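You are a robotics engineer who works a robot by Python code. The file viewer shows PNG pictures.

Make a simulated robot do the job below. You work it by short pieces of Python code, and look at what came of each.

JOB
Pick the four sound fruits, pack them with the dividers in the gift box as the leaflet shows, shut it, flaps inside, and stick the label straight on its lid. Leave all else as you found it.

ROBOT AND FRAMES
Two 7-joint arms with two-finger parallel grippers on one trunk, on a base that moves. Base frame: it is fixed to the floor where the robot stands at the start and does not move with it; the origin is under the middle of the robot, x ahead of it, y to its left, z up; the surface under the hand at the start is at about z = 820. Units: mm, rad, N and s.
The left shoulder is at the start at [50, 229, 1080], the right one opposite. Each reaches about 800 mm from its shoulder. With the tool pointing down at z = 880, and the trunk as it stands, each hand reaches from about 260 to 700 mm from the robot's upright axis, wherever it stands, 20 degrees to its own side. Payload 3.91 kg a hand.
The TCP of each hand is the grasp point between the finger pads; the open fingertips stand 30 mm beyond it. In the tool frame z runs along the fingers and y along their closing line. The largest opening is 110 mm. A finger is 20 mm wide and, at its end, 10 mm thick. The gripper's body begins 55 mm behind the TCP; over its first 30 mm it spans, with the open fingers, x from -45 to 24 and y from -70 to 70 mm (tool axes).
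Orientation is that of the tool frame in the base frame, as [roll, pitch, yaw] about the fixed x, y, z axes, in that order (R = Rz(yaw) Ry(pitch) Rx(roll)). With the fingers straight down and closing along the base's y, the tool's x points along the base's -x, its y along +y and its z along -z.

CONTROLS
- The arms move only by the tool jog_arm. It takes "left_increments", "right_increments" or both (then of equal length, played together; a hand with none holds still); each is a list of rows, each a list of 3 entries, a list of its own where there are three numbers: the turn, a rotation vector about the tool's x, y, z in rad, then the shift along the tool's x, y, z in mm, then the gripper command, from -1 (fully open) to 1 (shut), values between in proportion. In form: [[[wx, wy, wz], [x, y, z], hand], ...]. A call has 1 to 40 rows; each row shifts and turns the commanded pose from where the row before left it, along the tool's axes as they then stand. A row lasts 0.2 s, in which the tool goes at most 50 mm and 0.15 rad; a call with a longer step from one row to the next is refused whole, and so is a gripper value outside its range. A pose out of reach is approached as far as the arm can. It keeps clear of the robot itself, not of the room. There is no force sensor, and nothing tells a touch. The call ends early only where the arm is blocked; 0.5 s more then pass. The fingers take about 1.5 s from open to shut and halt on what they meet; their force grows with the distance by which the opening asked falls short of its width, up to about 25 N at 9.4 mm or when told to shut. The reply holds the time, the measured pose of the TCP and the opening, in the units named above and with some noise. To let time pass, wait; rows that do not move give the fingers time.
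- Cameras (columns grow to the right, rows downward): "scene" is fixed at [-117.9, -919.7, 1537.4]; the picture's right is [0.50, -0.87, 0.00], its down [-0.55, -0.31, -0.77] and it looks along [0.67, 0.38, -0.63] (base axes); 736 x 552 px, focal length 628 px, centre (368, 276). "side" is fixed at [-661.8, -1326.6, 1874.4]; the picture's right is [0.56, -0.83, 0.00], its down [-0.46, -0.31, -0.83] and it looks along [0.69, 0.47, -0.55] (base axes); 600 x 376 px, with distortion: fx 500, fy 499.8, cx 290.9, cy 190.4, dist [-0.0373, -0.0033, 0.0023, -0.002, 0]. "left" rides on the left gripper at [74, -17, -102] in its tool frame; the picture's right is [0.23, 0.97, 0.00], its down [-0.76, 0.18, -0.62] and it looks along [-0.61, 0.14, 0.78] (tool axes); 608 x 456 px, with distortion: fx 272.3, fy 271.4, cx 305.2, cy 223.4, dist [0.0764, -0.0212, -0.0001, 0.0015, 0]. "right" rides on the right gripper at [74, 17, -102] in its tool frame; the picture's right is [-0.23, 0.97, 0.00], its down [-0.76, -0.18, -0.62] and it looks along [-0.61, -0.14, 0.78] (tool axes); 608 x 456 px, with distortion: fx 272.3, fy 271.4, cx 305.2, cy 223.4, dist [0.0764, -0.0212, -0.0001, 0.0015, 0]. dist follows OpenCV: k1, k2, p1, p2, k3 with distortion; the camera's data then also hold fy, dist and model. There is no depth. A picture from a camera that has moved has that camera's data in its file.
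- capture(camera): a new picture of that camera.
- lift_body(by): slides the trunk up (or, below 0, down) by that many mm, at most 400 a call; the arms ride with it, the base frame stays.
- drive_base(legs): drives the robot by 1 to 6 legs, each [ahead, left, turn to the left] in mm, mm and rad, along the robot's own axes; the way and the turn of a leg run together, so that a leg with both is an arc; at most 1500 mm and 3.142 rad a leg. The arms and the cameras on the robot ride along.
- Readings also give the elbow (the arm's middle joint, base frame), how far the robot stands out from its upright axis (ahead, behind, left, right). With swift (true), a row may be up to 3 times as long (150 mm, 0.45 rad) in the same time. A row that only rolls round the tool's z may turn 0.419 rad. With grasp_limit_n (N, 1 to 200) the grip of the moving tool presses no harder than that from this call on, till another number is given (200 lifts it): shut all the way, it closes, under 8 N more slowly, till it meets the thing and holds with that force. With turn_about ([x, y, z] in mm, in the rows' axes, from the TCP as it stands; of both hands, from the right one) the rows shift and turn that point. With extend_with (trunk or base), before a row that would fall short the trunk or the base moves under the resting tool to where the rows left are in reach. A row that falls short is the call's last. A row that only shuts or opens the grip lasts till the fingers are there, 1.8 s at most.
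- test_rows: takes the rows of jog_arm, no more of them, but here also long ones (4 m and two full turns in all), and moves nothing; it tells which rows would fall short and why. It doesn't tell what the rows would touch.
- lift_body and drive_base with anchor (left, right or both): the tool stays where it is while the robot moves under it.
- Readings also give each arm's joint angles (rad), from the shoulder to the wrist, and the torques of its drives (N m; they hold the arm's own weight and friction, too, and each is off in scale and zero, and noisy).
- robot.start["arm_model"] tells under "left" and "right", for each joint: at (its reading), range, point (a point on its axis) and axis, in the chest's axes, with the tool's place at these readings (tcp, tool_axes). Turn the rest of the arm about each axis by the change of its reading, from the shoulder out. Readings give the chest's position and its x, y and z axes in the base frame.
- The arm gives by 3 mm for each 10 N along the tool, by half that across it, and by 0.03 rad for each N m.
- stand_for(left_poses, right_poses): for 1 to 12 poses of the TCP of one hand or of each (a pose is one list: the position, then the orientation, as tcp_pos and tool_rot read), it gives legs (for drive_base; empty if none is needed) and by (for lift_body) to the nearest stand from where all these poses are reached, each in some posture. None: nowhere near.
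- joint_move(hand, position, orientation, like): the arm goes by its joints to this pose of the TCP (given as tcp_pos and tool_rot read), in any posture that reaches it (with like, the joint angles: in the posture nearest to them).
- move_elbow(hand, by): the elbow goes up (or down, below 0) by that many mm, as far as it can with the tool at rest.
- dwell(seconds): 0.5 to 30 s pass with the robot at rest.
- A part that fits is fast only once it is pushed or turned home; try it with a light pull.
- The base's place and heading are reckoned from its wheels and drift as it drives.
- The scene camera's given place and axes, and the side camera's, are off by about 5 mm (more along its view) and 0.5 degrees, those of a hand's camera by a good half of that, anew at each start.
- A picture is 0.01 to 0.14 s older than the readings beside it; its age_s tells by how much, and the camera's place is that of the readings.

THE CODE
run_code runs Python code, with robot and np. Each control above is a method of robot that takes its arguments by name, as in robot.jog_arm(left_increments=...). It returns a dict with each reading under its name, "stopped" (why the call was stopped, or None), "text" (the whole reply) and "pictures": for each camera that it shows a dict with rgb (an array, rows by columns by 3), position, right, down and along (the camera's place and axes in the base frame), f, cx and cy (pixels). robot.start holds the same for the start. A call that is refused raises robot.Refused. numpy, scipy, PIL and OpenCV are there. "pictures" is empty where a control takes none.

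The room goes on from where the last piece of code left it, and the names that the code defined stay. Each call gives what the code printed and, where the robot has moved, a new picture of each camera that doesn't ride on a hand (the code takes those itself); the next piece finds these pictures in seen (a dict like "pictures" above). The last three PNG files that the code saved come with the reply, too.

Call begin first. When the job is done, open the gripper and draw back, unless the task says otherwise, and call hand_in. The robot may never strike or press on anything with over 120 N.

Request:
begin()

```text
The code runs in /workdir/runs/start0.
t: 0.0
left_tcp_pos: [449.2, -25.0, 1018.3]
left_tool_rot: [-3.141, 0.0, -3.141]
left_grip_width: 110.1
left_joint angles: [1.785, 0.141, -1.44, 1.408, -1.384, 1.761, -1.841]
left_joint torques: [13.27, 1.1, 5.6, -2.54, 0.06, -0.07, 0.01]
left_elbow: [353.5, 254.9, 1147.7]
right_tcp_pos: [361.4, -379.5, 1016.4]
right_tool_rot: [3.141, -0.001, -3.141]
right_grip_width: 109.9
right_joint angles: [-0.148, 2.011, 0.302, 1.981, 2.023, -1.517, 0.497]
right_joint torques: [8.55, 8.99, 5.09, -2.48, -0.05, 0.0, 0.01]
right_elbow: [90.2, -509.5, 1215.1]
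trunk travel left (down, up): [-300.0, 203.0]
robot x, y, heading: [-0.7, 0.4, 0.004]
stands out: [495.0, 295.0, 313.0, 579.0]
chest position: [-0.3, -0.3, 1080.0]
chest axes: [[1.0, 0.0, 0.0], [0.0, 1.0, 0.0], [0.0, 0.0, 1.0]]
at 0 s; pictures: scene, side
```

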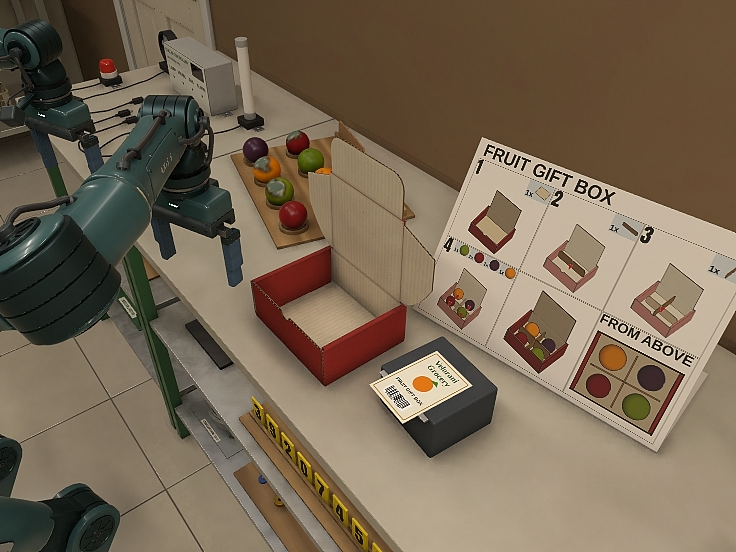

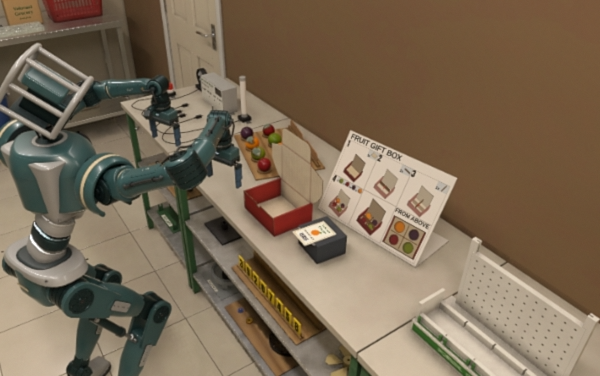

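```python
from PIL import Image
import cv2, json
print(robot.start.keys())
print(robot.start['arm_model'])
def save(p,name,scale=1,crop=None):
    im=Image.fromarray(p['rgb'])
    if crop: im=im.crop(crop)
    if scale!=1: im=im.resize((int(im.width*scale),int(im.height*scale)),Image.LANCZOS)
    im.save(name)
r=robot.capture(camera='left'); print(r.keys()); pl=r['pictures']['left']; print({k:v for k,v in pl.items() if k!='rgb'})
r=robot.capture(camera='right'); pr=r['pictures']['right']
save(pl,'l.png',2); save(pr,'r.png',2)
ps=robot.start['pictures']['scene']
save(ps,'s.png',3.5,(400,120,736,470))
```

```text
dict_keys(['stopped', 'text', 't', 'left_tcp_pos', 'left_tool_rot', 'left_grip_width', 'left_joint angles', 'left_joint torques', 'left_elbow', 'right_tcp_pos', 'right_tool_rot', 'right_grip_width', 'right_joint angles', 'right_joint torques', 'right_elbow', 'trunk travel left (down, up)', 'robot x, y, heading', 'stands out', 'chest position', 'chest axes', 'pictures', 'arm_model'])
{'left': {'at': [1.78512, 0.14137, -1.44042, 1.40918, -1.3837, 1.76051, -1.84115], 'range': [[-1.15192, 2.96706], [-0.40143, 2.56563], [-2.56563, 2.56563], [0.03491, 2.51327], [-2.86234, 2.86234], [-2.00713, 2.00713], [-3.00197, 3.00197]], 'point': [[50.0, 164.6, 0.0], [50.0, 229.0, 0.0], [140.0, 242.1, 19.6], [352.1, 253.0, 68.4], [396.1, 168.1, 90.2], [449.7, -24.9, 128.7], [449.7, -24.9, 73.7]], 'axis': [[0.0, -1.0, 0.0], [-0.2127, 0.0, 0.9771], [-0.9674, -0.1409, -0.2106], [0.2288, -0.1287, -0.9649], [-0.2631, 0.9462, -0.1886], [0.9634, 0.2679, 0.0], [0.0, 0.0, 1.0]], 'slides': [False, False, False, False, False, False, False], 'tcp': [449.7, -24.9, -61.3], 'tool_axes': [[-1.0, -0.0008, 0.0], [-0.0008, 1.0, 0.0], [0.0, 0.0, -1.0]]}, 'right': {'at': [-0.14835, 2.01132, 0.30124, 1.98077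, 2.02319, -1.51652, 0.49707], 'range': [[-1.15192, 2.96706], [-0.40143, 2.56563], [-2.56563, 2.56563], [0.03491, 2.51327], [-2.86234, 2.86234], [-2.00713, 2.00713], [-3.00197, 3.00197]], 'point': [[50.0, -164.6, 0.0], [50.0, -229.0, 0.0], [55.9, -313.1, 39.2], [89.2, -506.9, 133.2], [182.5, -476.7, 136.7], [361.5, -379.5, 125.7], [361.5, -379.5, 70.7]], 'axis': [[0.0, -1.0, 0.0], [-0.989, 0.0, 0.1479], [0.0631, -0.9045, 0.4217], [-0.1657, 0.4072, 0.8982], [0.8775, 0.4765, -0.0542], [0.4772, -0.8788, -0.0002], [0.0, 0.0002, -1.0]], 'slides': [False, False, False, False, False, False, False], 'tcp': [361.5, -379.5, -64.3], 'tool_axes': [[-1.0, -0.0005, 0.0], [-0.0005, 1.0, 0.0002], [0.0, 0.0002, -1.0]]}}
dict_keys(['stopped', 'text', 'taken', 'pictures'])
{'position': array([ 375.9,  -40.3, 1121.3]), 'right': array([-2.285e-01,  9.736e-01,  7.000e-04]), 'down': array([0.7618, 0.1783, 0.6228]), 'along': array([ 0.6062,  0.1429, -0.7824]), 'f': 272.3, 'cx': 305.2, 'cy': 223.4, 'fy': 271.4, 'dist': array([ 0.0764, -0.0212, -0.0001,  0.0015,  0.    ]), 'model': 'radial', 'age_s': 0.051}
at 0 s; pictures: l.png, r.png, s.png
```

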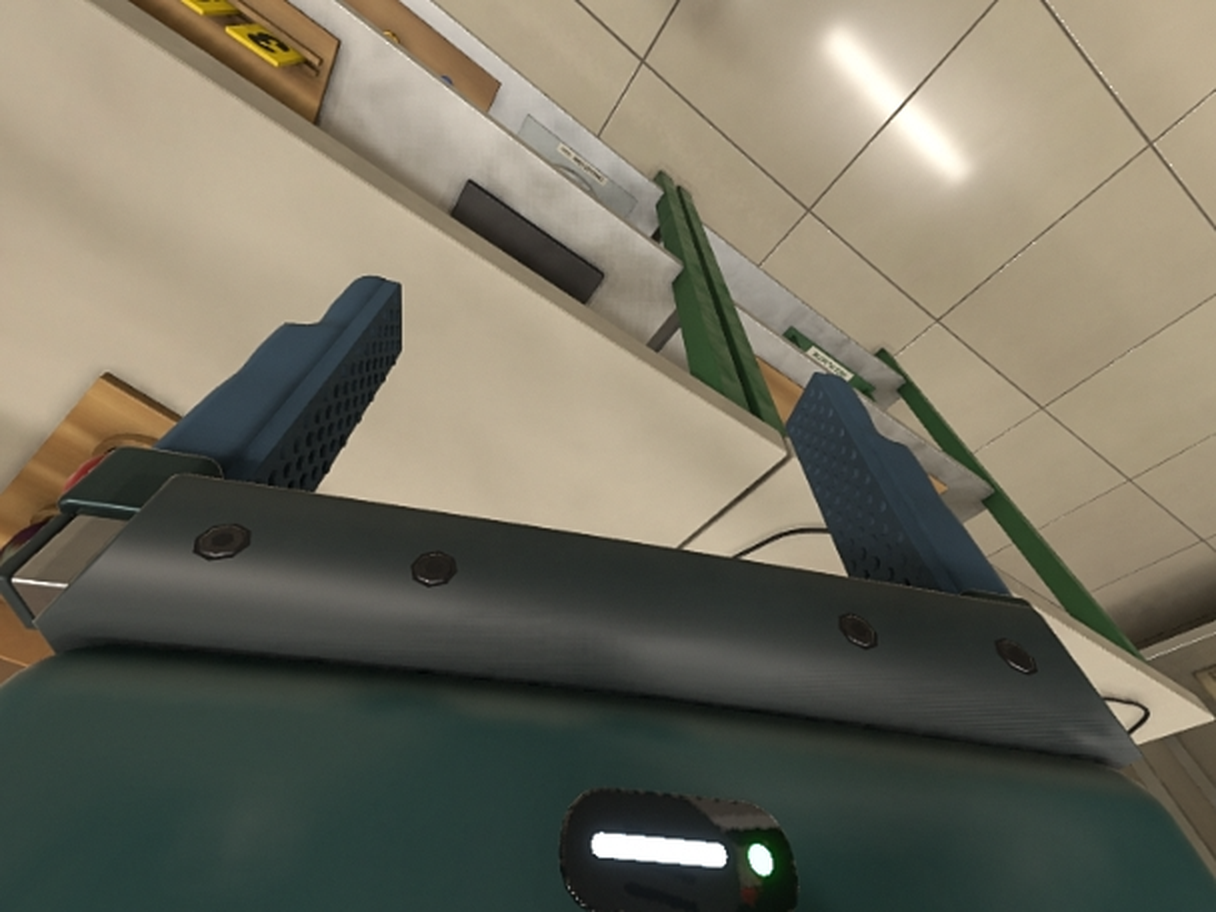

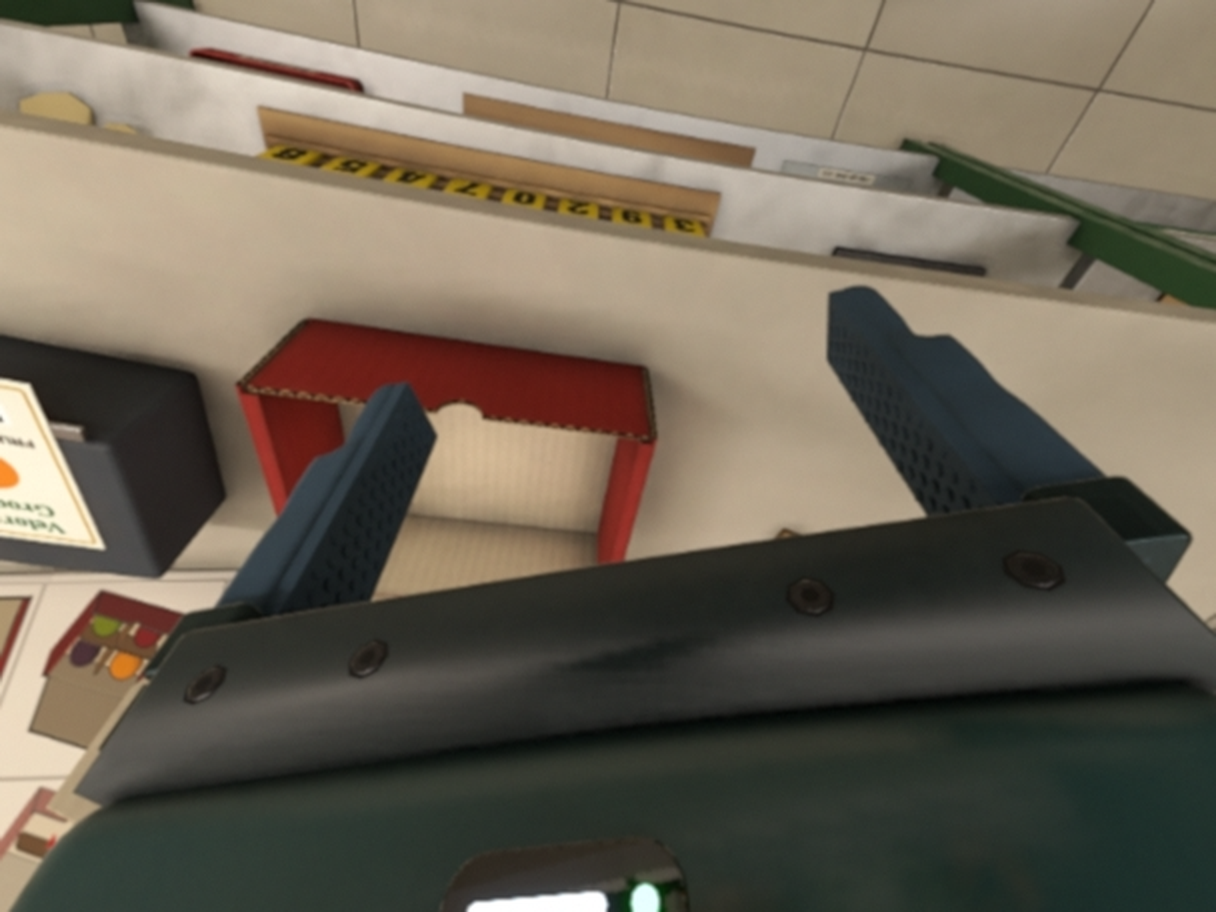

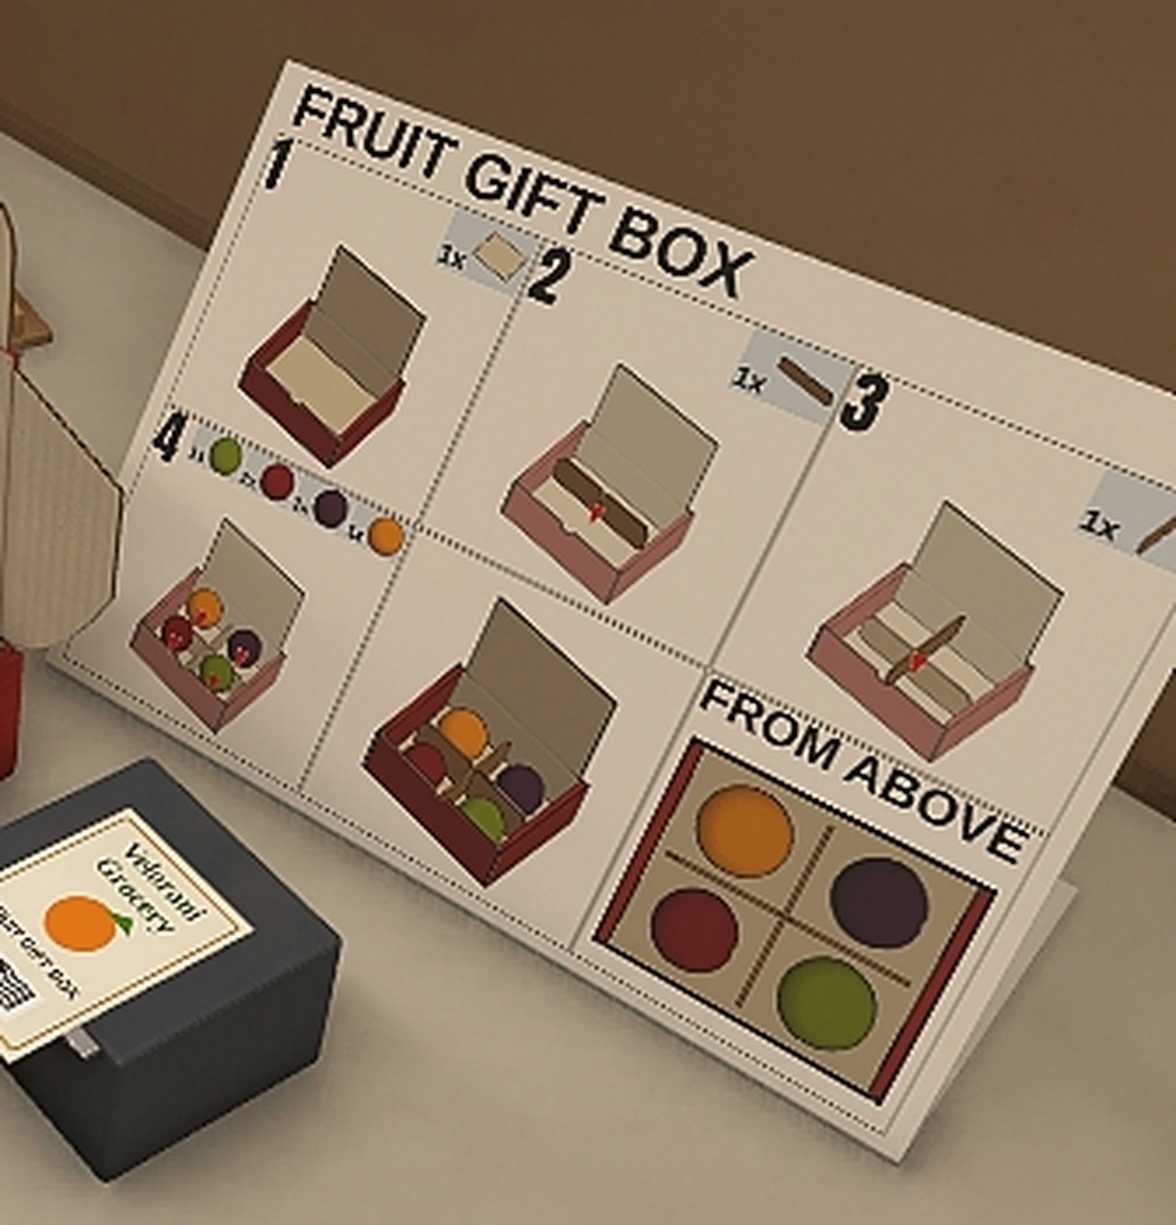

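```python
from scipy.spatial.transform import Rotation as Rot
save(ps,'s.png',4,(215,110,455,400))
save(robot.start['pictures']['side'],'s2.png',6,(210,100,370,270))
def ray(p,u,v):
    fx=p['f']; fy=p.get('fy',fx)
    if 'dist' in p and p['dist'] is not None:
        K=np.array([[fx,0,p['cx']],[0,fy,p['cy']],[0,0,1]])
        x,y=cv2.undistortPointsIter(np.array([[[u,v]]],float),K,np.array(p['dist'],float),None,None,(cv2.TERM_CRITERIA_COUNT,50,0))[0,0] if hasattr(cv2,'undistortPointsIter') else cv2.undistortPoints(np.array([[[u,v]]],float),K,np.array(p['dist'],float))[0,0]
    else: x=(u-p['cx'])/fx; y=(v-p['cy'])/fy
    d=np.array(p['along'])+x*np.array(p['right'])+y*np.array(p['down'])
    return np.array(p['position'],float),d/np.linalg.norm(d)
def bp(p,u,v,z):
    o,d=ray(p,u,v); return o+d*(z-o[2])/d[2]
def proj(p,X):
    X=np.atleast_2d(np.array(X,float))-np.array(p['position'])
    c=np.stack([X@np.array(p['right']),X@np.array(p['down']),X@np.array(p['along'])],1)
    x=c[:,0]/c[:,2]; y=c[:,1]/c[:,2]
    if 'dist' in p and p['dist'] is not None:
        k1,k2,p1,p2,k3=p['dist']; r2=x*x+y*y; f=1+k1*r2+k2*r2*r2+k3*r2**3
        x,y=x*f+2*p1*x*y+p2*(r2+2*x*x), y*f+p1*(r2+2*y*y)+2*p2*x*y
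    return np.stack([p['cx']+p['f']*x,p['cy']+p.get('fy',p['f'])*y],1).squeeze()
def tri(obs):
    A=np.zeros((3,3)); b=np.zeros(3); L=[]
    for p,u,v in obs:
        o,d=ray(p,u,v); M=np.eye(3)-np.outer(d,d); A+=M; b+=M@o; L.append((o,M))
    X=np.linalg.solve(A,b)
    return X,[round(float(np.linalg.norm(M@(X-o))),1) for o,M in L]
np.set_printoptions(precision=1,suppress=True)
print({k:v for k,v in ps.items() if k!='rgb'})
for n,(u,v) in dict(boxFR=(325,386),boxFL=(256,314),boxBR=(404,339),trayFR=(277,248),trayFL=(231,155),disp=(430,457),leaf=(657,451),leafL=(414,309),trayB=(415,216)).items(): print(n,bp(ps,u,v,820))
print(tri([(ps,325,386),(pr,153,160)]), tri([(ps,256,314),(pr,324,183)]), tri([(ps,251,281),(pr,327,219)]),tri([(ps,322,350),(pr,119,192)]))
```

```text
{'position': array([-117.9, -919.7, 1537.4]), 'right': array([ 0.5, -0.9,  0. ]), 'down': array([-0.6, -0.3, -0.8]), 'along': array([ 0.7,  0.4, -0.6]), 'f': 628.2, 'cx': 368.0, 'cy': 276.0, 'age_s': 0.037}
boxFR [ 387.3 -557.5  820. ]
boxFL [ 462.2 -371.7  820. ]
boxBR [ 532.9 -614.4  820. ]
trayFR [ 630.  -292.5  820. ]
trayFL [873.6  18.8 820. ]
disp [ 353.1 -745.8  820. ]
leaf [  513.1 -1006.8   820. ]
leafL [ 604.9 -596.4  820. ]
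trayB [ 858.3 -472.3  820. ]
(array([ 384.2, -560.7,  826.4]), [1.2, 1.2]) (array([ 456.1, -377.9,  828.2]), [0.4, 0.4]) (array([ 455.3, -378.7,  900.4]), [0.5, 0.5]) (array([ 383.2, -558.8,  900. ]), [0.7, 0.7])
at 0 s; pictures: s.png, s2.png
```

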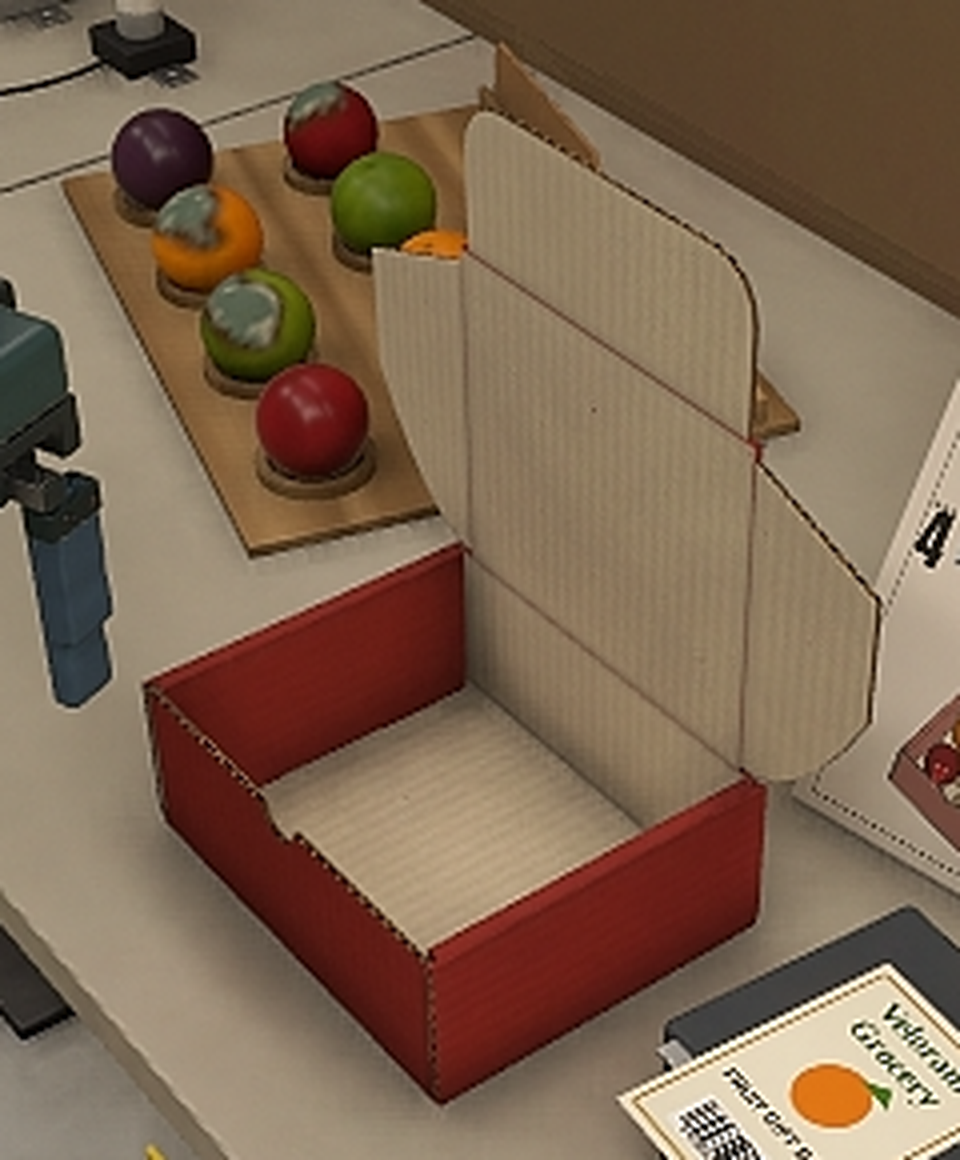

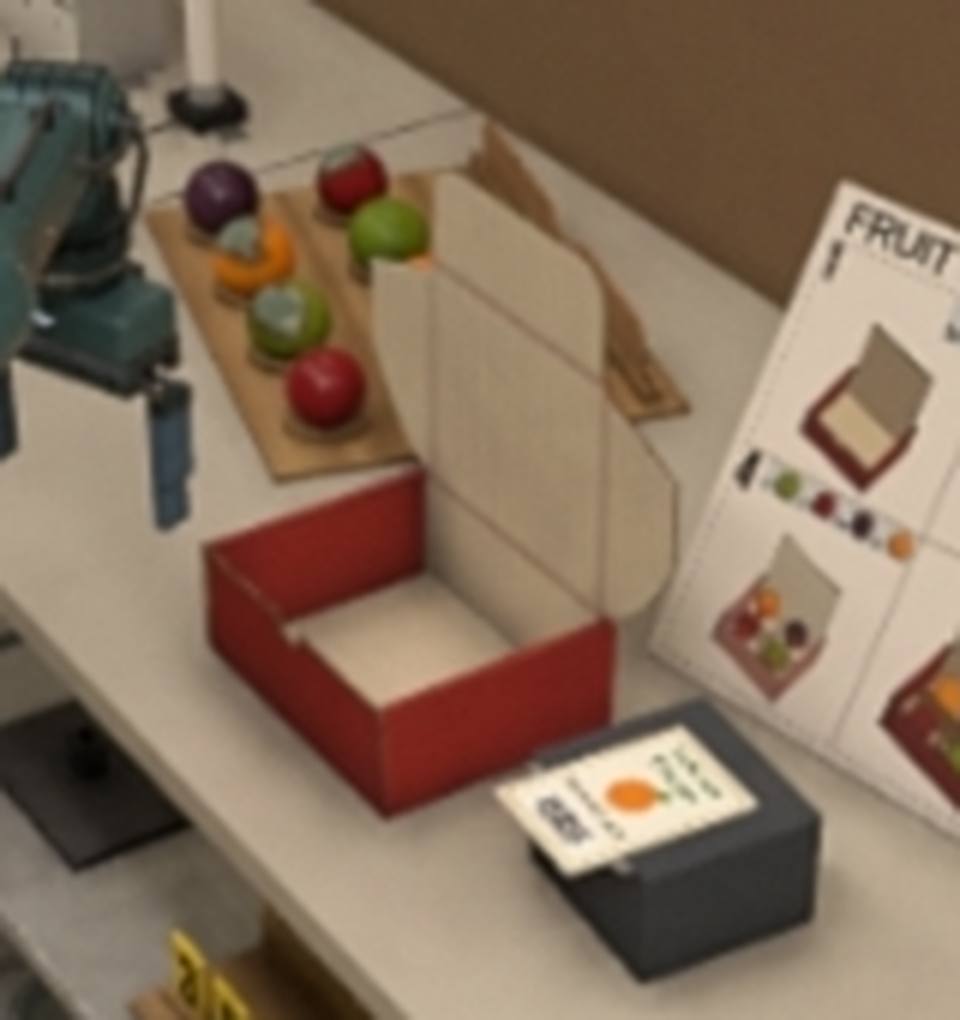

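```python
np.set_printoptions(precision=3,suppress=True)
pl0,pr0,pside0=pl,pr,robot.start['pictures']['side']
for u,v in [(215,333),(270,400),(398,551),(60,140)]: print(bp(ps,u,v,824))
for u,v in [(0,57),(300,101),(607,154)]: print(bp(pr,u,v,824))
for u,v in [(38,0),(200,105),(394,227)]: print(bp(pl,u,v,824))
def S(u,v): return (ps,215+u/4,110+v/4)
def D(u,v): return (pside0,210+u/6,100+v/6)
print('lid TL',tri([S(465,250),D(432,262)]))
print('lid TR',tri([S(757,450),D(606,382)]))
print('hinge R',tri([S(750,778),D(608,622)]))
print('hinge L',tri([S(465,548),D(422,470)]))
print('red',tri([S(313,418),D(327,388)]))
print('plum',tri([S(162,158),D(222,197)]))
print('green',tri([S(384,203),D(389,234)]))
print('divtop',tri([S(502,42),D(490,122)]))
print('trayBR',tri([S(801,426),D(690,409)]))
print(robot.start['text'])
import inspect
print([a for a in dir(robot) if not a.startswith('_')])
```

```text
[ 390.043 -345.061  824.   ]
[ 322.919 -504.765  824.   ]
[ 215.767 -769.386  824.   ]
[720.442 423.9   824.   ]
[ 269.774 -636.33   824.   ]
[ 361.254 -384.602  824.   ]
[496.025 -73.666 824.   ]
[ 429.494 -250.713  824.   ]
[ 480.073 -125.893  824.   ]
[584.242 136.337 824.   ]
lid TL (array([ 357.599, -601.885, 1206.211]), [2.9, 2.9])
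lid TR (array([ 419.509, -659.844, 1128.23 ]), [0.8, 0.8])
hinge R (array([ 481.772, -629.823,  938.185]), [3.9, 3.9])
hinge L (array([ 495.763, -499.837,  982.653]), [6.4, 6.4])
red (array([ 592.869, -359.389,  939.431]), [6.3, 6.3])
plum (array([1063.397,  112.359,  729.477]), [7.9, 7.9])
green (array([ 374.586, -564.786, 1202.15 ]), [2.7, 2.7])
divtop (array([ 710.383, -392.713, 1076.266]), [4.2, 4.2])
trayBR (array([ 711.987, -539.818,  926.474]), [0.2, 0.2])
t: 0.0
left_tcp_pos: [449.2, -25.0, 1018.3]
left_tool_rot: [-3.141, 0.0, -3.141]
left_grip_width: 110.1
left_joint angles: [1.785, 0.141, -1.44, 1.408, -1.384, 1.761, -1.841]
left_joint torques: [13.27, 1.1, 5.6, -2.54, 0.06, -0.07, 0.01]
left_elbow: [353.5, 254.9, 1147.7]
right_tcp_pos: [361.4, -379.5, 1016.4]
right_tool_rot: [3.141, -0.001, -3.141]
right_grip_width: 109.9
right_joint angles: [-0.148, 2.011, 0.302, 1.981, 2.023, -1.517, 0.497]
right_joint torques: [8.55, 8.99, 5.09, -2.48, -0.05, 0.0, 0.01]
right_elbow: [90.2, -509.5, 1215.1]
trunk travel left (down, up): [-300.0, 203.0]
robot x, y, heading: [-0.7, 0.4, 0.004]
stands out: [495.0, 295.0, 313.0, 579.0]
chest position: [-0.3, -0.3, 1080.0]
chest axes: [[1.0, 0.0, 0.0], [0.0, 1.0, 0.0], [0.0, 0.0, 1.0]]
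['Refused', 'start']
at 0 s; pictures: none, as the robot has not moved
```

```python
st=dict(robot.start)
G={'left':-1.0,'right':-1.0}
def upd(r):
    for k,v in r.items():
        if k not in('pictures','text'): st[k]=v
    if r.get('stopped'): print('STOPPED:',r['stopped'])
    return r
def pose(h):
    return np.array(st[h+'_tcp_pos'],float), Rot.from_euler('xyz',st[h+'_tool_rot']).as_matrix()
def eul(R): return [float(a) for a in Rot.from_matrix(R).as_euler('xyz')]
def Rz(a): return Rot.from_euler('z',a).as_matrix()
def Ry(a): return Rot.from_euler('y',a).as_matrix()
def Rx(a): return Rot.from_euler('x',a).as_matrix()
R0=np.diag([-1.,1,-1])
def Rd(yaw,tilt=0,roll=0):
    # fingers down; tilt>0 swings the fingers forward (heading yaw); roll about the tool's z
    return Rz(yaw)@Ry(-tilt)@R0@Rz(roll)
def nsteps(p0,Ra,p1,Rb,step,rstep):
    return max(1,int(np.ceil(np.linalg.norm(p1-p0)/step-1e-9)),int(np.ceil(np.linalg.norm(Rot.from_matrix(Ra.T@Rb).as_rotvec())/rstep-1e-9)))
def interp(p0,Ra,p1,Rb,n):
    w=Rot.from_matrix(Ra.T@Rb).as_rotvec()
    return [(p0+(p1-p0)*i/n, Ra@Rot.from_rotvec(w*i/n).as_matrix()) for i in range(1,n+1)]
def torows(p,R,poses,g):
    rows=[]
    for i,(q,Q) in enumerate(poses):
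        gi=g[i] if hasattr(g,'__len__') else g
        rows.append([Rot.from_matrix(R.T@Q).as_rotvec().tolist(),(R.T@(q-p)).tolist(),float(gi)]); p,R=q,Q
    return rows
def plan(h,wps,step=35,rstep=0.12):
    p,R=pose(h); out=[]
    for q,Q in wps:
        q=p if q is None else np.array(q,float); Q=R if Q is None else Q
        out+=interp(p,R,q,Q,nsteps(p,R,q,Q,step,rstep)); p,R=q,Q
    return out
def show(h):
    p,R=pose(h); print(h,'pos',p.round(1),'z',R[:,2].round(3),'y',R[:,1].round(3),'w',st[h+'_grip_width'],'q',np.round(st[h+'_joint angles'],2),'chest',st['chest position'][2])
def run(h,poses,**kw):
    p,R=pose(h); rows=torows(p,R,poses,G[h])
    for i in range(0,len(rows),40):
        r=upd(robot.jog_arm(**{h+'_increments':rows[i:i+40]},**kw))
        if r.get('stopped'): break
    q,Q=pose(h); e=np.linalg.norm(q-poses[-1][0]); er=np.linalg.norm(Rot.from_matrix(Q.T@poses[-1][1]).as_rotvec())
    if e>3 or er>0.025: print('  off by',(q-poses[-1][0]).round(1),round(er,3))
    return r
def go(h,p=None,R=None,step=35,rstep=0.12,**kw):
    return run(h,plan(h,[(p,R)],step,rstep),**kw)
def test(h,wps):
    p,R=pose(h); ps_=[]
    for q,Q in wps: ps_.append((np.array(q,float),Q))
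    r=robot.test_rows(**{h+'_increments':torows(p,R,ps_,G[h])}); return r['text']
def cap(c):
    return robot.capture(camera=c)['pictures'][c]
def grip(h,g,**kw):
    G[h]=g
    return upd(robot.jog_arm(**{h+'_increments':[[[0,0,0],[0,0,0],float(g)]]},**kw))
def gw(w): return 1-2*w/110
r=upd(robot.lift_body(by=150)); print(r['text'])
r=go('right',[300,-330,1200],Rd(0)); print(r['text'])
r=go('left',[330,200,1200],Rd(0)); print(r['text'])
```

```text
t: 2.5
left_tcp_pos: [449.6, -25.3, 1168.9]
left_tool_rot: [-3.141, 0.0, -3.139]
left_grip_width: 110.1
left_joint angles: [1.784, 0.141, -1.44, 1.41, -1.386, 1.759, -1.841]
left_joint torques: [13.78, 0.87, 6.0, -2.87, 0.14, 0.01, -0.04]
left_elbow: [350.7, 251.7, 1298.5]
right_tcp_pos: [362.1, -379.1, 1163.8]
right_tool_rot: [3.141, -0.002, -3.141]
right_grip_width: 109.9
right_joint angles: [-0.152, 2.009, 0.302, 1.981, 2.021, -1.517, 0.497]
right_joint torques: [9.15, 9.49, 5.4, -2.72, 0.05, -0.07, -0.05]
right_elbow: [89.6, -508.2, 1363.9]
trunk travel left (down, up): [-450.0, 53.0]
robot x, y, heading: [-0.7, 0.4, 0.004]
stands out: [495.0, 295.0, 313.0, 579.0]
chest position: [0.2, 0.4, 1230.4]
chest axes: [[1.0, 0.0, -0.0002], [0.0, 1.0, 0.0001], [0.0002, -0.0001, 1.0]]
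  off by [-2.9  0.8  0.6] 0.001
t: 3.5
left_tcp_pos: [448.9, -24.4, 1168.7]
left_tool_rot: [-3.141, 0.0, -3.141]
left_grip_width: 110.1
left_joint angles: [1.784, 0.141, -1.44, 1.408, -1.384, 1.761, -1.841]
left_joint torques: [13.61, 1.19, 5.8, -2.28, 0.03, -0.1, 0.04]
left_elbow: [350.7, 251.7, 1298.5]
right_tcp_pos: [297.1, -329.2, 1200.6]
right_tool_rot: [3.141, 0.001, -3.141]
right_grip_width: 109.9
right_joint angles: [0.091, 1.991, 0.316, 2.206, 2.147, -1.627, 0.702]
right_joint torques: [5.3, 8.68, 4.39, -3.16, 0.04, 0.05, 0.0]
right_elbow: [53.5, -511.0, 1365.6]
right joints allow a turn about the tool's z of: [2.618, -3.84]
trunk travel left (down, up): [-450.0, 53.0]
robot x, y, heading: [-0.7, 0.4, 0.004]
stands out: [495.0, 295.0, 313.0, 583.0]
chest position: [-0.0, 0.5, 1230.5]
chest axes: [[1.0, 0.0, 0.0], [0.0, 1.0, 0.0], [0.0, 0.0, 1.0]]
t: 5.5
left_tcp_pos: [332.0, 201.6, 1199.6]
left_tool_rot: [-3.141, 0.005, 3.141]
left_grip_width: 110.1
left_joint angles: [1.895, 0.953, -1.349, 2.154, -1.133, 1.857, -1.855]
left_joint torques: [8.65, -1.41, 4.52, -4.01, -0.03, 0.01, -0.04]
left_elbow: [232.0, 469.0, 1293.3]
right_tcp_pos: [297.5, -329.5, 1200.6]
right_tool_rot: [3.141, -0.001, -3.141]
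right_grip_width: 109.9
right_joint angles: [0.087, 1.991, 0.318, 2.203, 2.149, -1.627, 0.698]
right_joint torques: [6.05, 8.68, 4.42, -2.75, -0.12, 0.04, 0.01]
right_elbow: [54.3, -510.0, 1360.3]
left joints allow a turn about the tool's z of: [1.222, -5.061]
trunk travel left (down, up): [-450.0, 53.0]
robot x, y, heading: [-0.7, 0.4, 0.004]
stands out: [377.0, 295.0, 533.0, 583.0]
chest position: [-0.0, 0.5, 1230.4]
chest axes: [[1.0, -0.0001, 0.0], [0.0001, 1.0, 0.0], [0.0, 0.0, 1.0]]
at 5 s; pictures: scene, side
```

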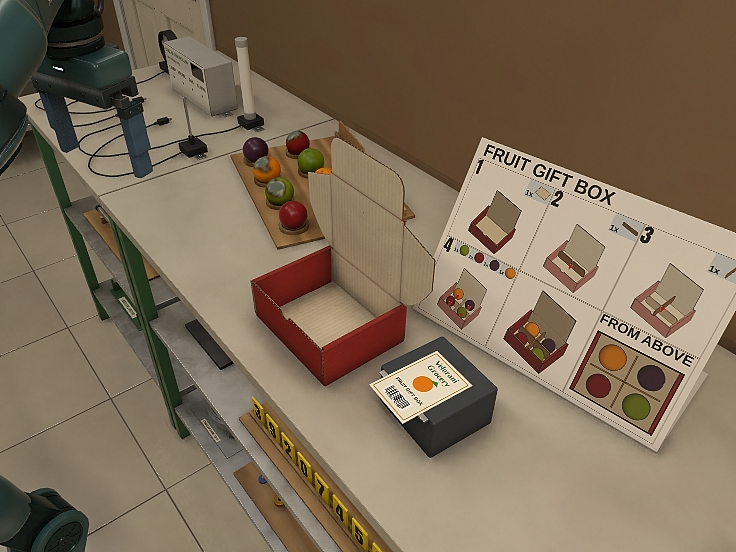

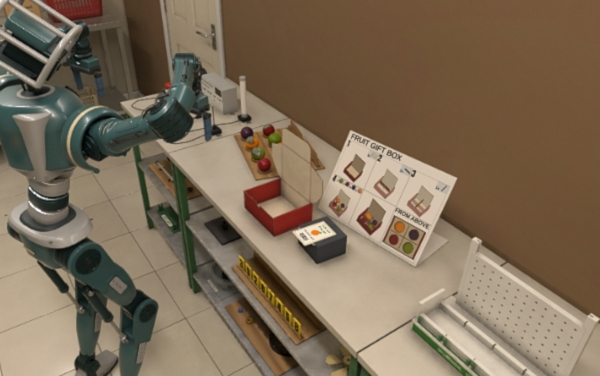

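```python
def savr(p,name,scale=2,crop=None):
    im=Image.fromarray(p['rgb'])
    if crop: im=im.crop(crop)
    im=im.resize((int(im.width*scale),int(im.height*scale)),Image.LANCZOS); im.save(name)
go('left',[560,120,1200],Rd(-0.5,0.45)); show('left')
L1=cap('left'); save(L1,'a.png',2)
go('left',[640,-60,1200],Rd(-0.5,0.45)); show('left')
L2=cap('left'); save(L2,'b.png',2)
```

```text
left pos [ 559.3  118.6 1199.7] z [ 0.376 -0.206 -0.903] y [ 0.477  0.879 -0.001] w 110.1 q [ 1.75  0.59 -1.37  1.54 -1.63  1.48 -2.67] chest 1228.0
left pos [ 640.5  -62.  1199.2] z [ 0.378 -0.211 -0.901] y [ 0.485  0.874 -0.001] w 110.1 q [ 1.78 -0.14 -1.4   0.61 -1.67  1.39 -2.88] chest 1228.0
at 9 s; pictures: scene, side, a.png, b.png
```

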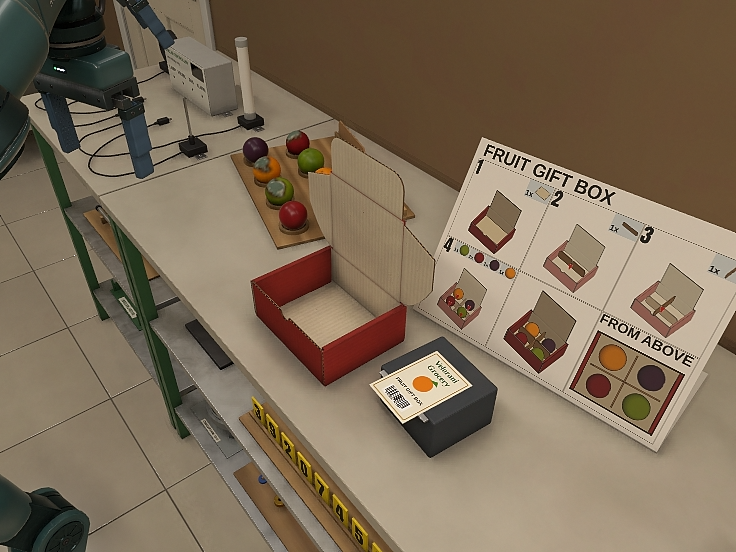

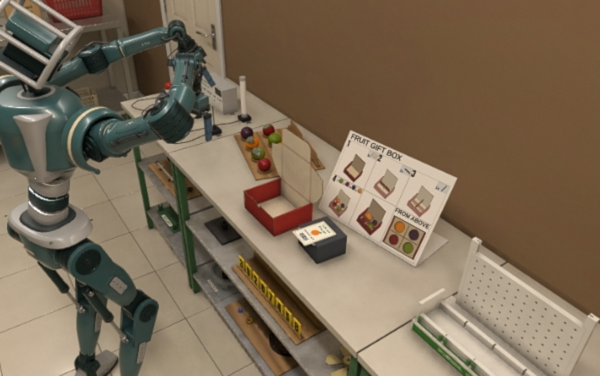

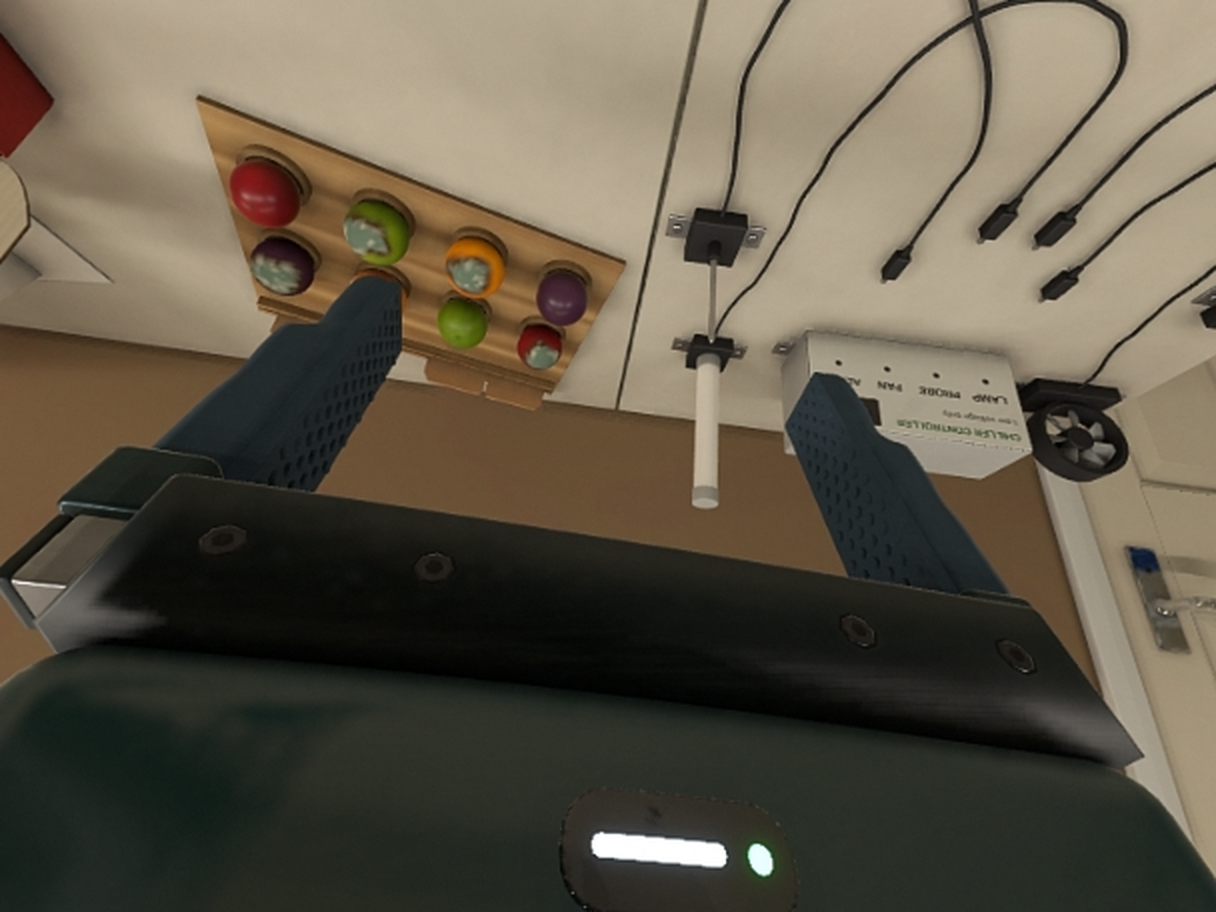

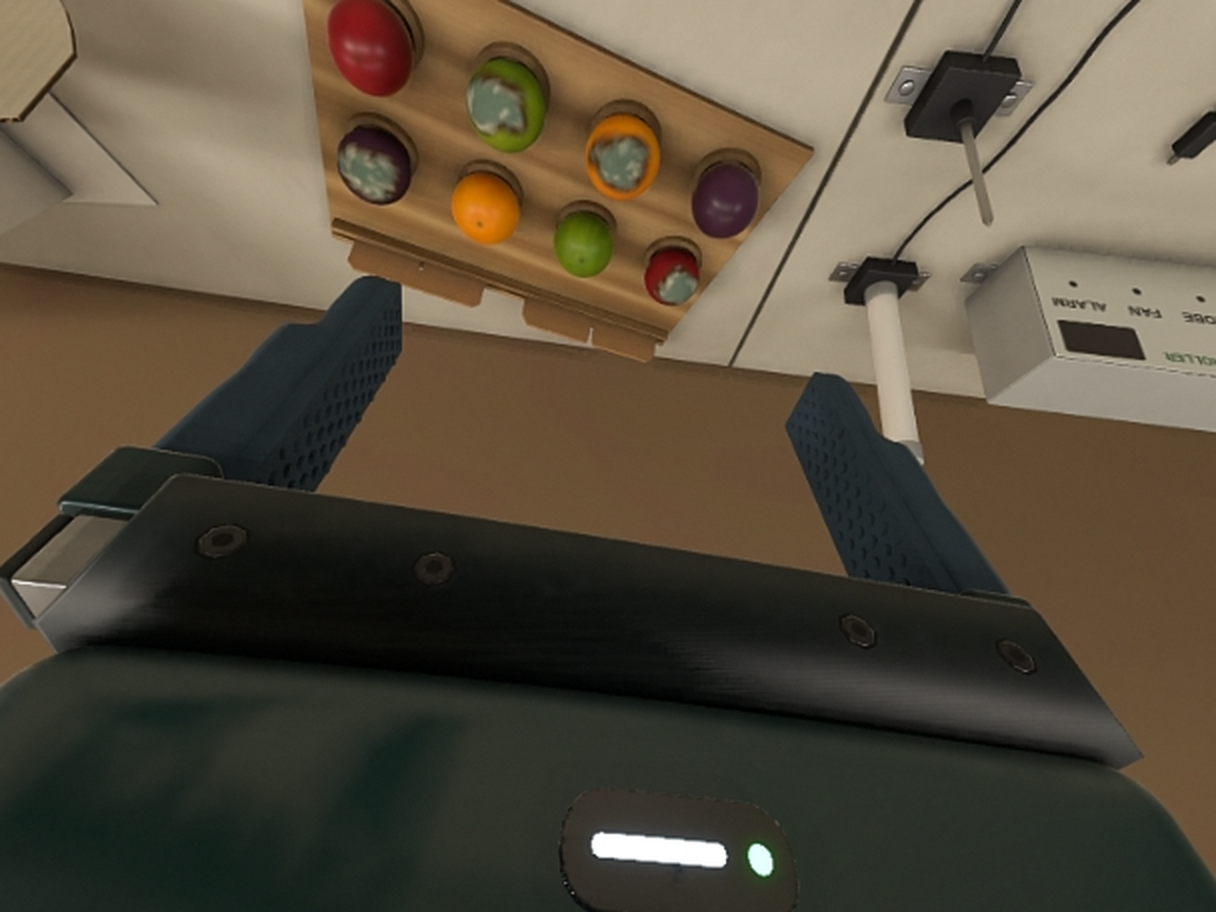

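```python
TH=-0.386
Uv=np.array([np.cos(TH),np.sin(TH),0]); Vv=np.array([-np.sin(TH),np.cos(TH),0]); Zv=np.array([0,0,1.])
def T(X): X=np.array(X); return np.array([X@Uv,X@Vv,X[2]]).round(1)
def W(u,v,z): return u*Uv+v*Vv+z*Zv
def t2(name,*obs,s=2):
    X,e=tri([(p,(u+.5)/s-.5,(v+.5)/s-.5) for p,u,v in obs]); print(name,X.round(1),'T',T(X),e); return X
t2('red',(L1,265,192),(L2,370,45))
t2('plum',(L1,562,298),(L2,725,201))
t2('green',(L1,462,323),(L2,584,244))
t2('badred',(L1,540,346),(L2,672,276))
t2('badorange',(L1,475,267),(L2,623,156))
t2('trayFL',(L1,626,261),(L2,814,149))
t2('trayBR',(L1,257,309),(L2,332,237))
t2('slot top',(L1,485,394),(L2,589,345))
t2('div A top L',(L1,537,409),(L2,648,361))
t2('wall',(L1,617,410),(L2,731,366))
go('left',[400,200,1200],Rd(0,0)); 
go('left',[400,150,1150],Rd(0,-0.75)); show('left')
Lb=cap('left'); save(Lb,'a.png',2)
```

```text
red [ 688.3 -282.6  860.4] T [744.   -2.7 860.4] [0.1, 0.1]
plum [860.3 -62.1 861.3] T [820.4 266.3 861.3] [0.4, 0.4]
green [ 876.7 -193.5  863.7] T [885.  150.8 863.7] [0.7, 0.7]
badred [ 938.5 -122.3  857.9] T [915.5 240.  857.9] [0.6, 0.6]
badorange [ 801.7 -134.4  861.8] T [793.4 177.3 861.8] [0.6, 0.6]
trayFL [854.6   7.8 828.2] T [788.8 329.  828.2] [0.1, 0.1]
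trayBR [ 829.9 -450.   849.8] T [ 938.3 -104.4  849.8] [0.8, 0.8]
slot top [1012.4 -234.9  872.1] T [1026.4  163.5  872.1] [0.1, 0.1]
div A top L [1049.6 -171.8  877.3] T [1037.1  236.   877.3] [1.2, 1.2]
wall [1143.6  -85.1  829. ] T [1091.5  351.7  829. ] [1.3, 1.3]
  off by [-2.8  1.9 -1.4] 0.007
left pos [ 400.5  150.6 1149.3] z [-0.679  0.003 -0.734] y [0.001 1.    0.003] w 110.1 q [ 1.91  0.5  -1.9   1.41 -0.68  1.95 -2.21] chest 1230.3
at 13 s; pictures: scene, side, a.png
```

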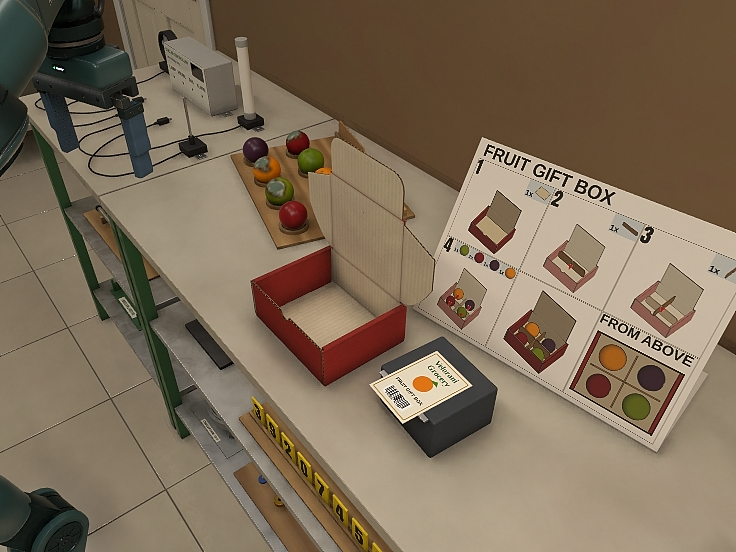

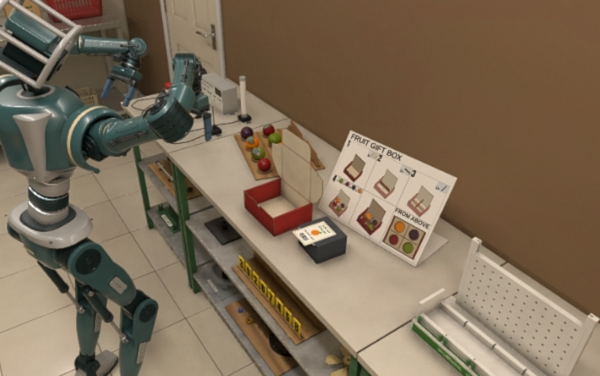

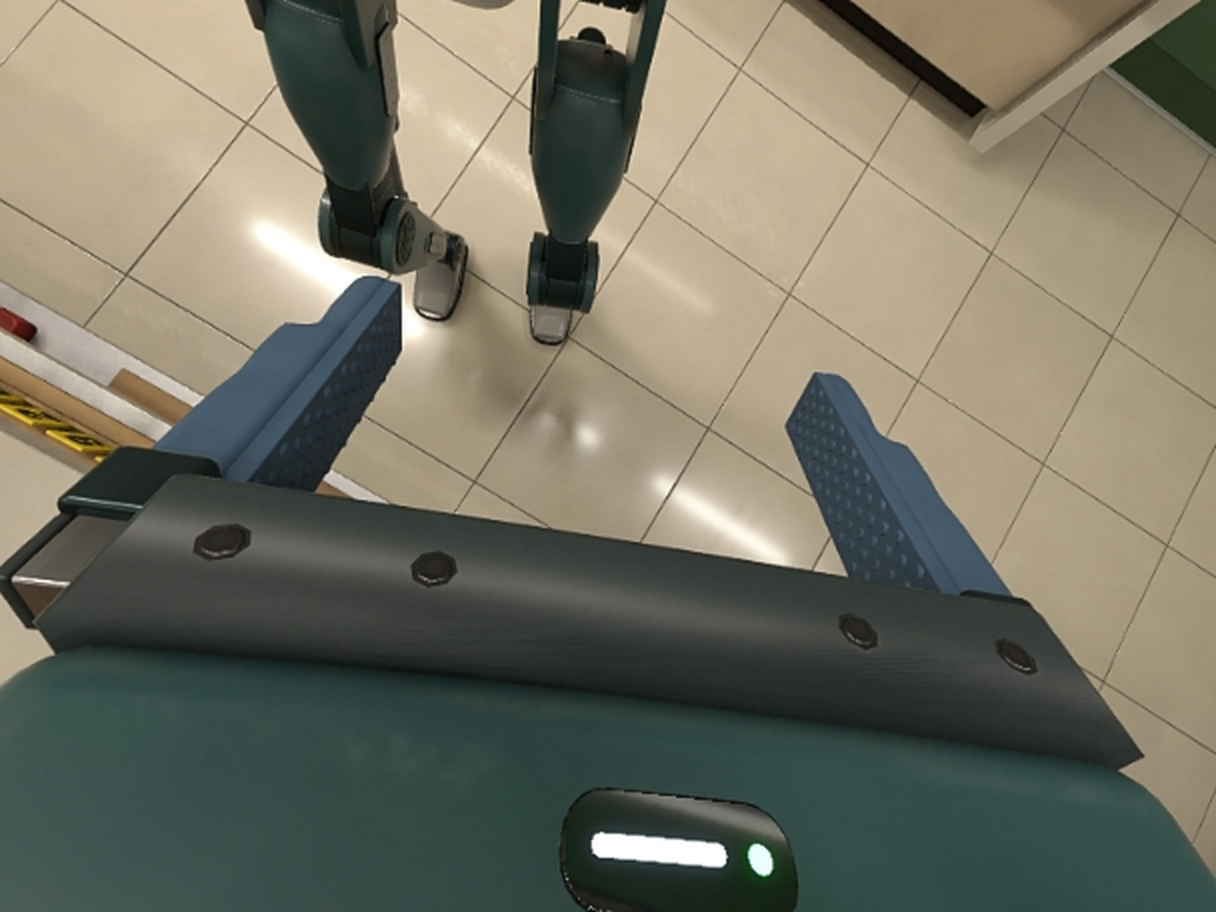

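```python
go('left',[330,250,1150],Rd(0,0))
go('left',[80,480,1150],Rd(1.0,0)); show('left')
go('right',[80,-480,1150],Rd(-1.0,0)); show('right')
print(st['stands out'],st['left_elbow'],st['right_elbow'])
for i in range(2):
    upd(robot.lift_body(by=-75)); print(st['chest position'],st['stands out'])
upd(robot.lift_body(by=150)); print(st['chest position'],st['stands out'])
print(robot.stand_for(left_poses=[list(W(1026,163,880))+eul(Rd(TH-0.28+np.pi/2))]))
```

```text
left pos [  77.8  480.6 1150. ] z [ 0.001 -0.004 -1.   ] y [-0.841  0.541 -0.004] w 110.1 q [ 1.62  2.53 -1.11  2.33 -1.24  1.94 -2.29] chest 1225.9
right pos [  78.7 -481.8 1150.8] z [ 0.008  0.002 -1.   ] y [0.842 0.54  0.008] w 109.9 q [ 1.54  2.56 -1.11  2.33  1.91 -1.86  0.83] chest 1229.9
[295.0, 295.0, 531.0, 532.0] [-193.5, 418.6, 1229.6] [-197.2, -414.9, 1247.2]
[-0.5, 0.1, 1157.6] [295.0, 295.0, 531.0, 532.0]
[-1.1, 0.2, 1080.6] [295.0, 295.0, 531.0, 532.0]
[0.4, -0.6, 1229.6] [295.0, 295.0, 531.0, 532.0]
{'stopped': None, 'text': 'legs: None\nby: None', 'legs': None, 'by': None, 'pictures': {}}
at 26 s; pictures: scene, side
```

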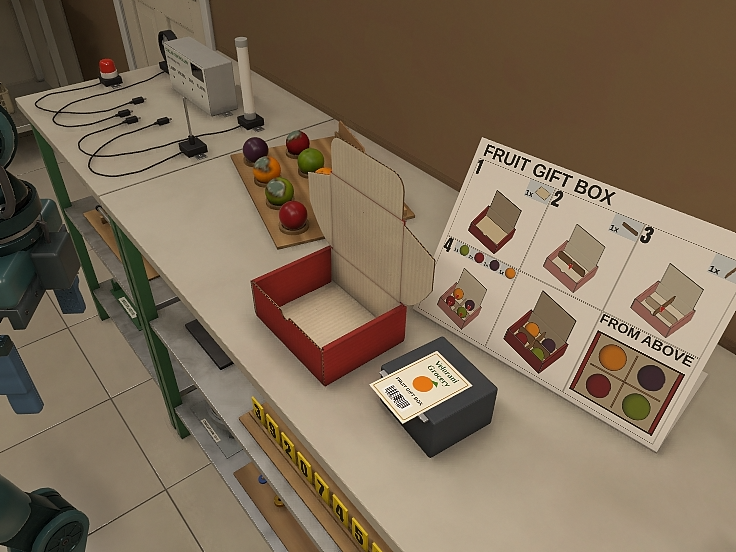

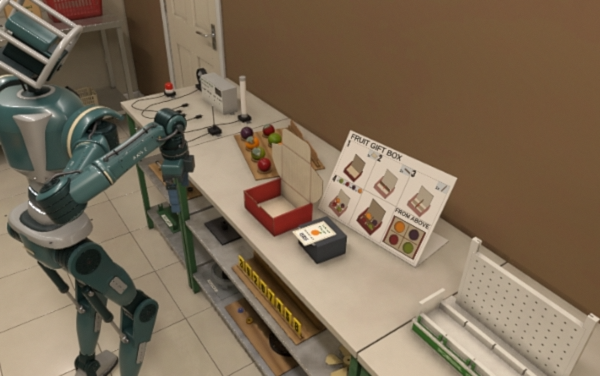

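```python
def sf(l=None,r=None):
    kw={}
    if l: kw['left_poses']=[[float(x) for x in p]+eul(R) for p,R in l]
    if r: kw['right_poses']=[[float(x) for x in p]+eul(R) for p,R in r]
    a=robot.stand_for(**kw)
    if a['legs'] is None: return None
    x,y,h=st['robot x, y, heading']
    for ah,le,tu in a['legs']:
        x+=ah*np.cos(h)-le*np.sin(h); y+=ah*np.sin(h)+le*np.cos(h); h+=tu
    return a['legs'],a['by'],'T',T([x,y,0]),round(h-TH,2)
ya=TH-0.28+np.pi/2
for u in (750,820,880,930,980,1026):
    print(u,sf(l=[(W(u,100,880),Rd(ya))]))
for tl in (0.4,0.8,1.1):
    print('tilt',tl,sf(l=[(W(1026,163,880),Rd(ya,tl))]), sf(r=[(W(1026,163,880),Rd(ya,tl))]))
print(sf(l=[(W(1026,163,880),Rd(TH,1.0))]))
```

```text
750 ([[150.0, -150.0, 0.0], [0.0, 0.0, -0.524]], -100.0, 'T', array([195. , -81.6,   0. ]), -0.13)
820 ([[150.0, -150.0, 0.0], [0.0, 0.0, -1.047]], 0.0, 'T', array([195. , -81.6,   0. ]), -0.66)
880 ([[150.0, -75.0, 0.0], [0.0, 0.0, -1.571]], -100.0, 'T', array([166.5, -12.2,   0. ]), -1.18)
930 ([[150.0, -150.0, 0.0], [0.0, 0.0, -1.571]], -100.0, 'T', array([195. , -81.6,   0. ]), -1.18)
980 ([[150.0, -150.0, 0.0], [0.0, 0.0, -1.571]], -100.0, 'T', array([195. , -81.6,   0. ]), -1.18)
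1026 None
tilt 0.4 None None
tilt 0.8 ([[150.0, -150.0, 0.0], [0.0, 0.0, -1.571]], -200.0, 'T', array([195. , -81.6,   0. ]), -1.18) ([[150.0, -150.0, 0.0], [0.0, 0.0, 1.047]], -200.0, 'T', array([195. , -81.6,   0. ]), 1.44)
tilt 1.1 ([[150.0, -150.0, 0.0], [0.0, 0.0, -1.571]], -200.0, 'T', array([195. , -81.6,   0. ]), -1.18) ([[150.0, -150.0, 0.0], [0.0, 0.0, 1.047]], -200.0, 'T', array([195. , -81.6,   0. ]), 1.44)
([[150.0, -150.0, 0.0], [0.0, 0.0, -1.047]], -200.0, 'T', array([195. , -81.6,   0. ]), -0.66)
at 26 s; pictures: scene, side
```

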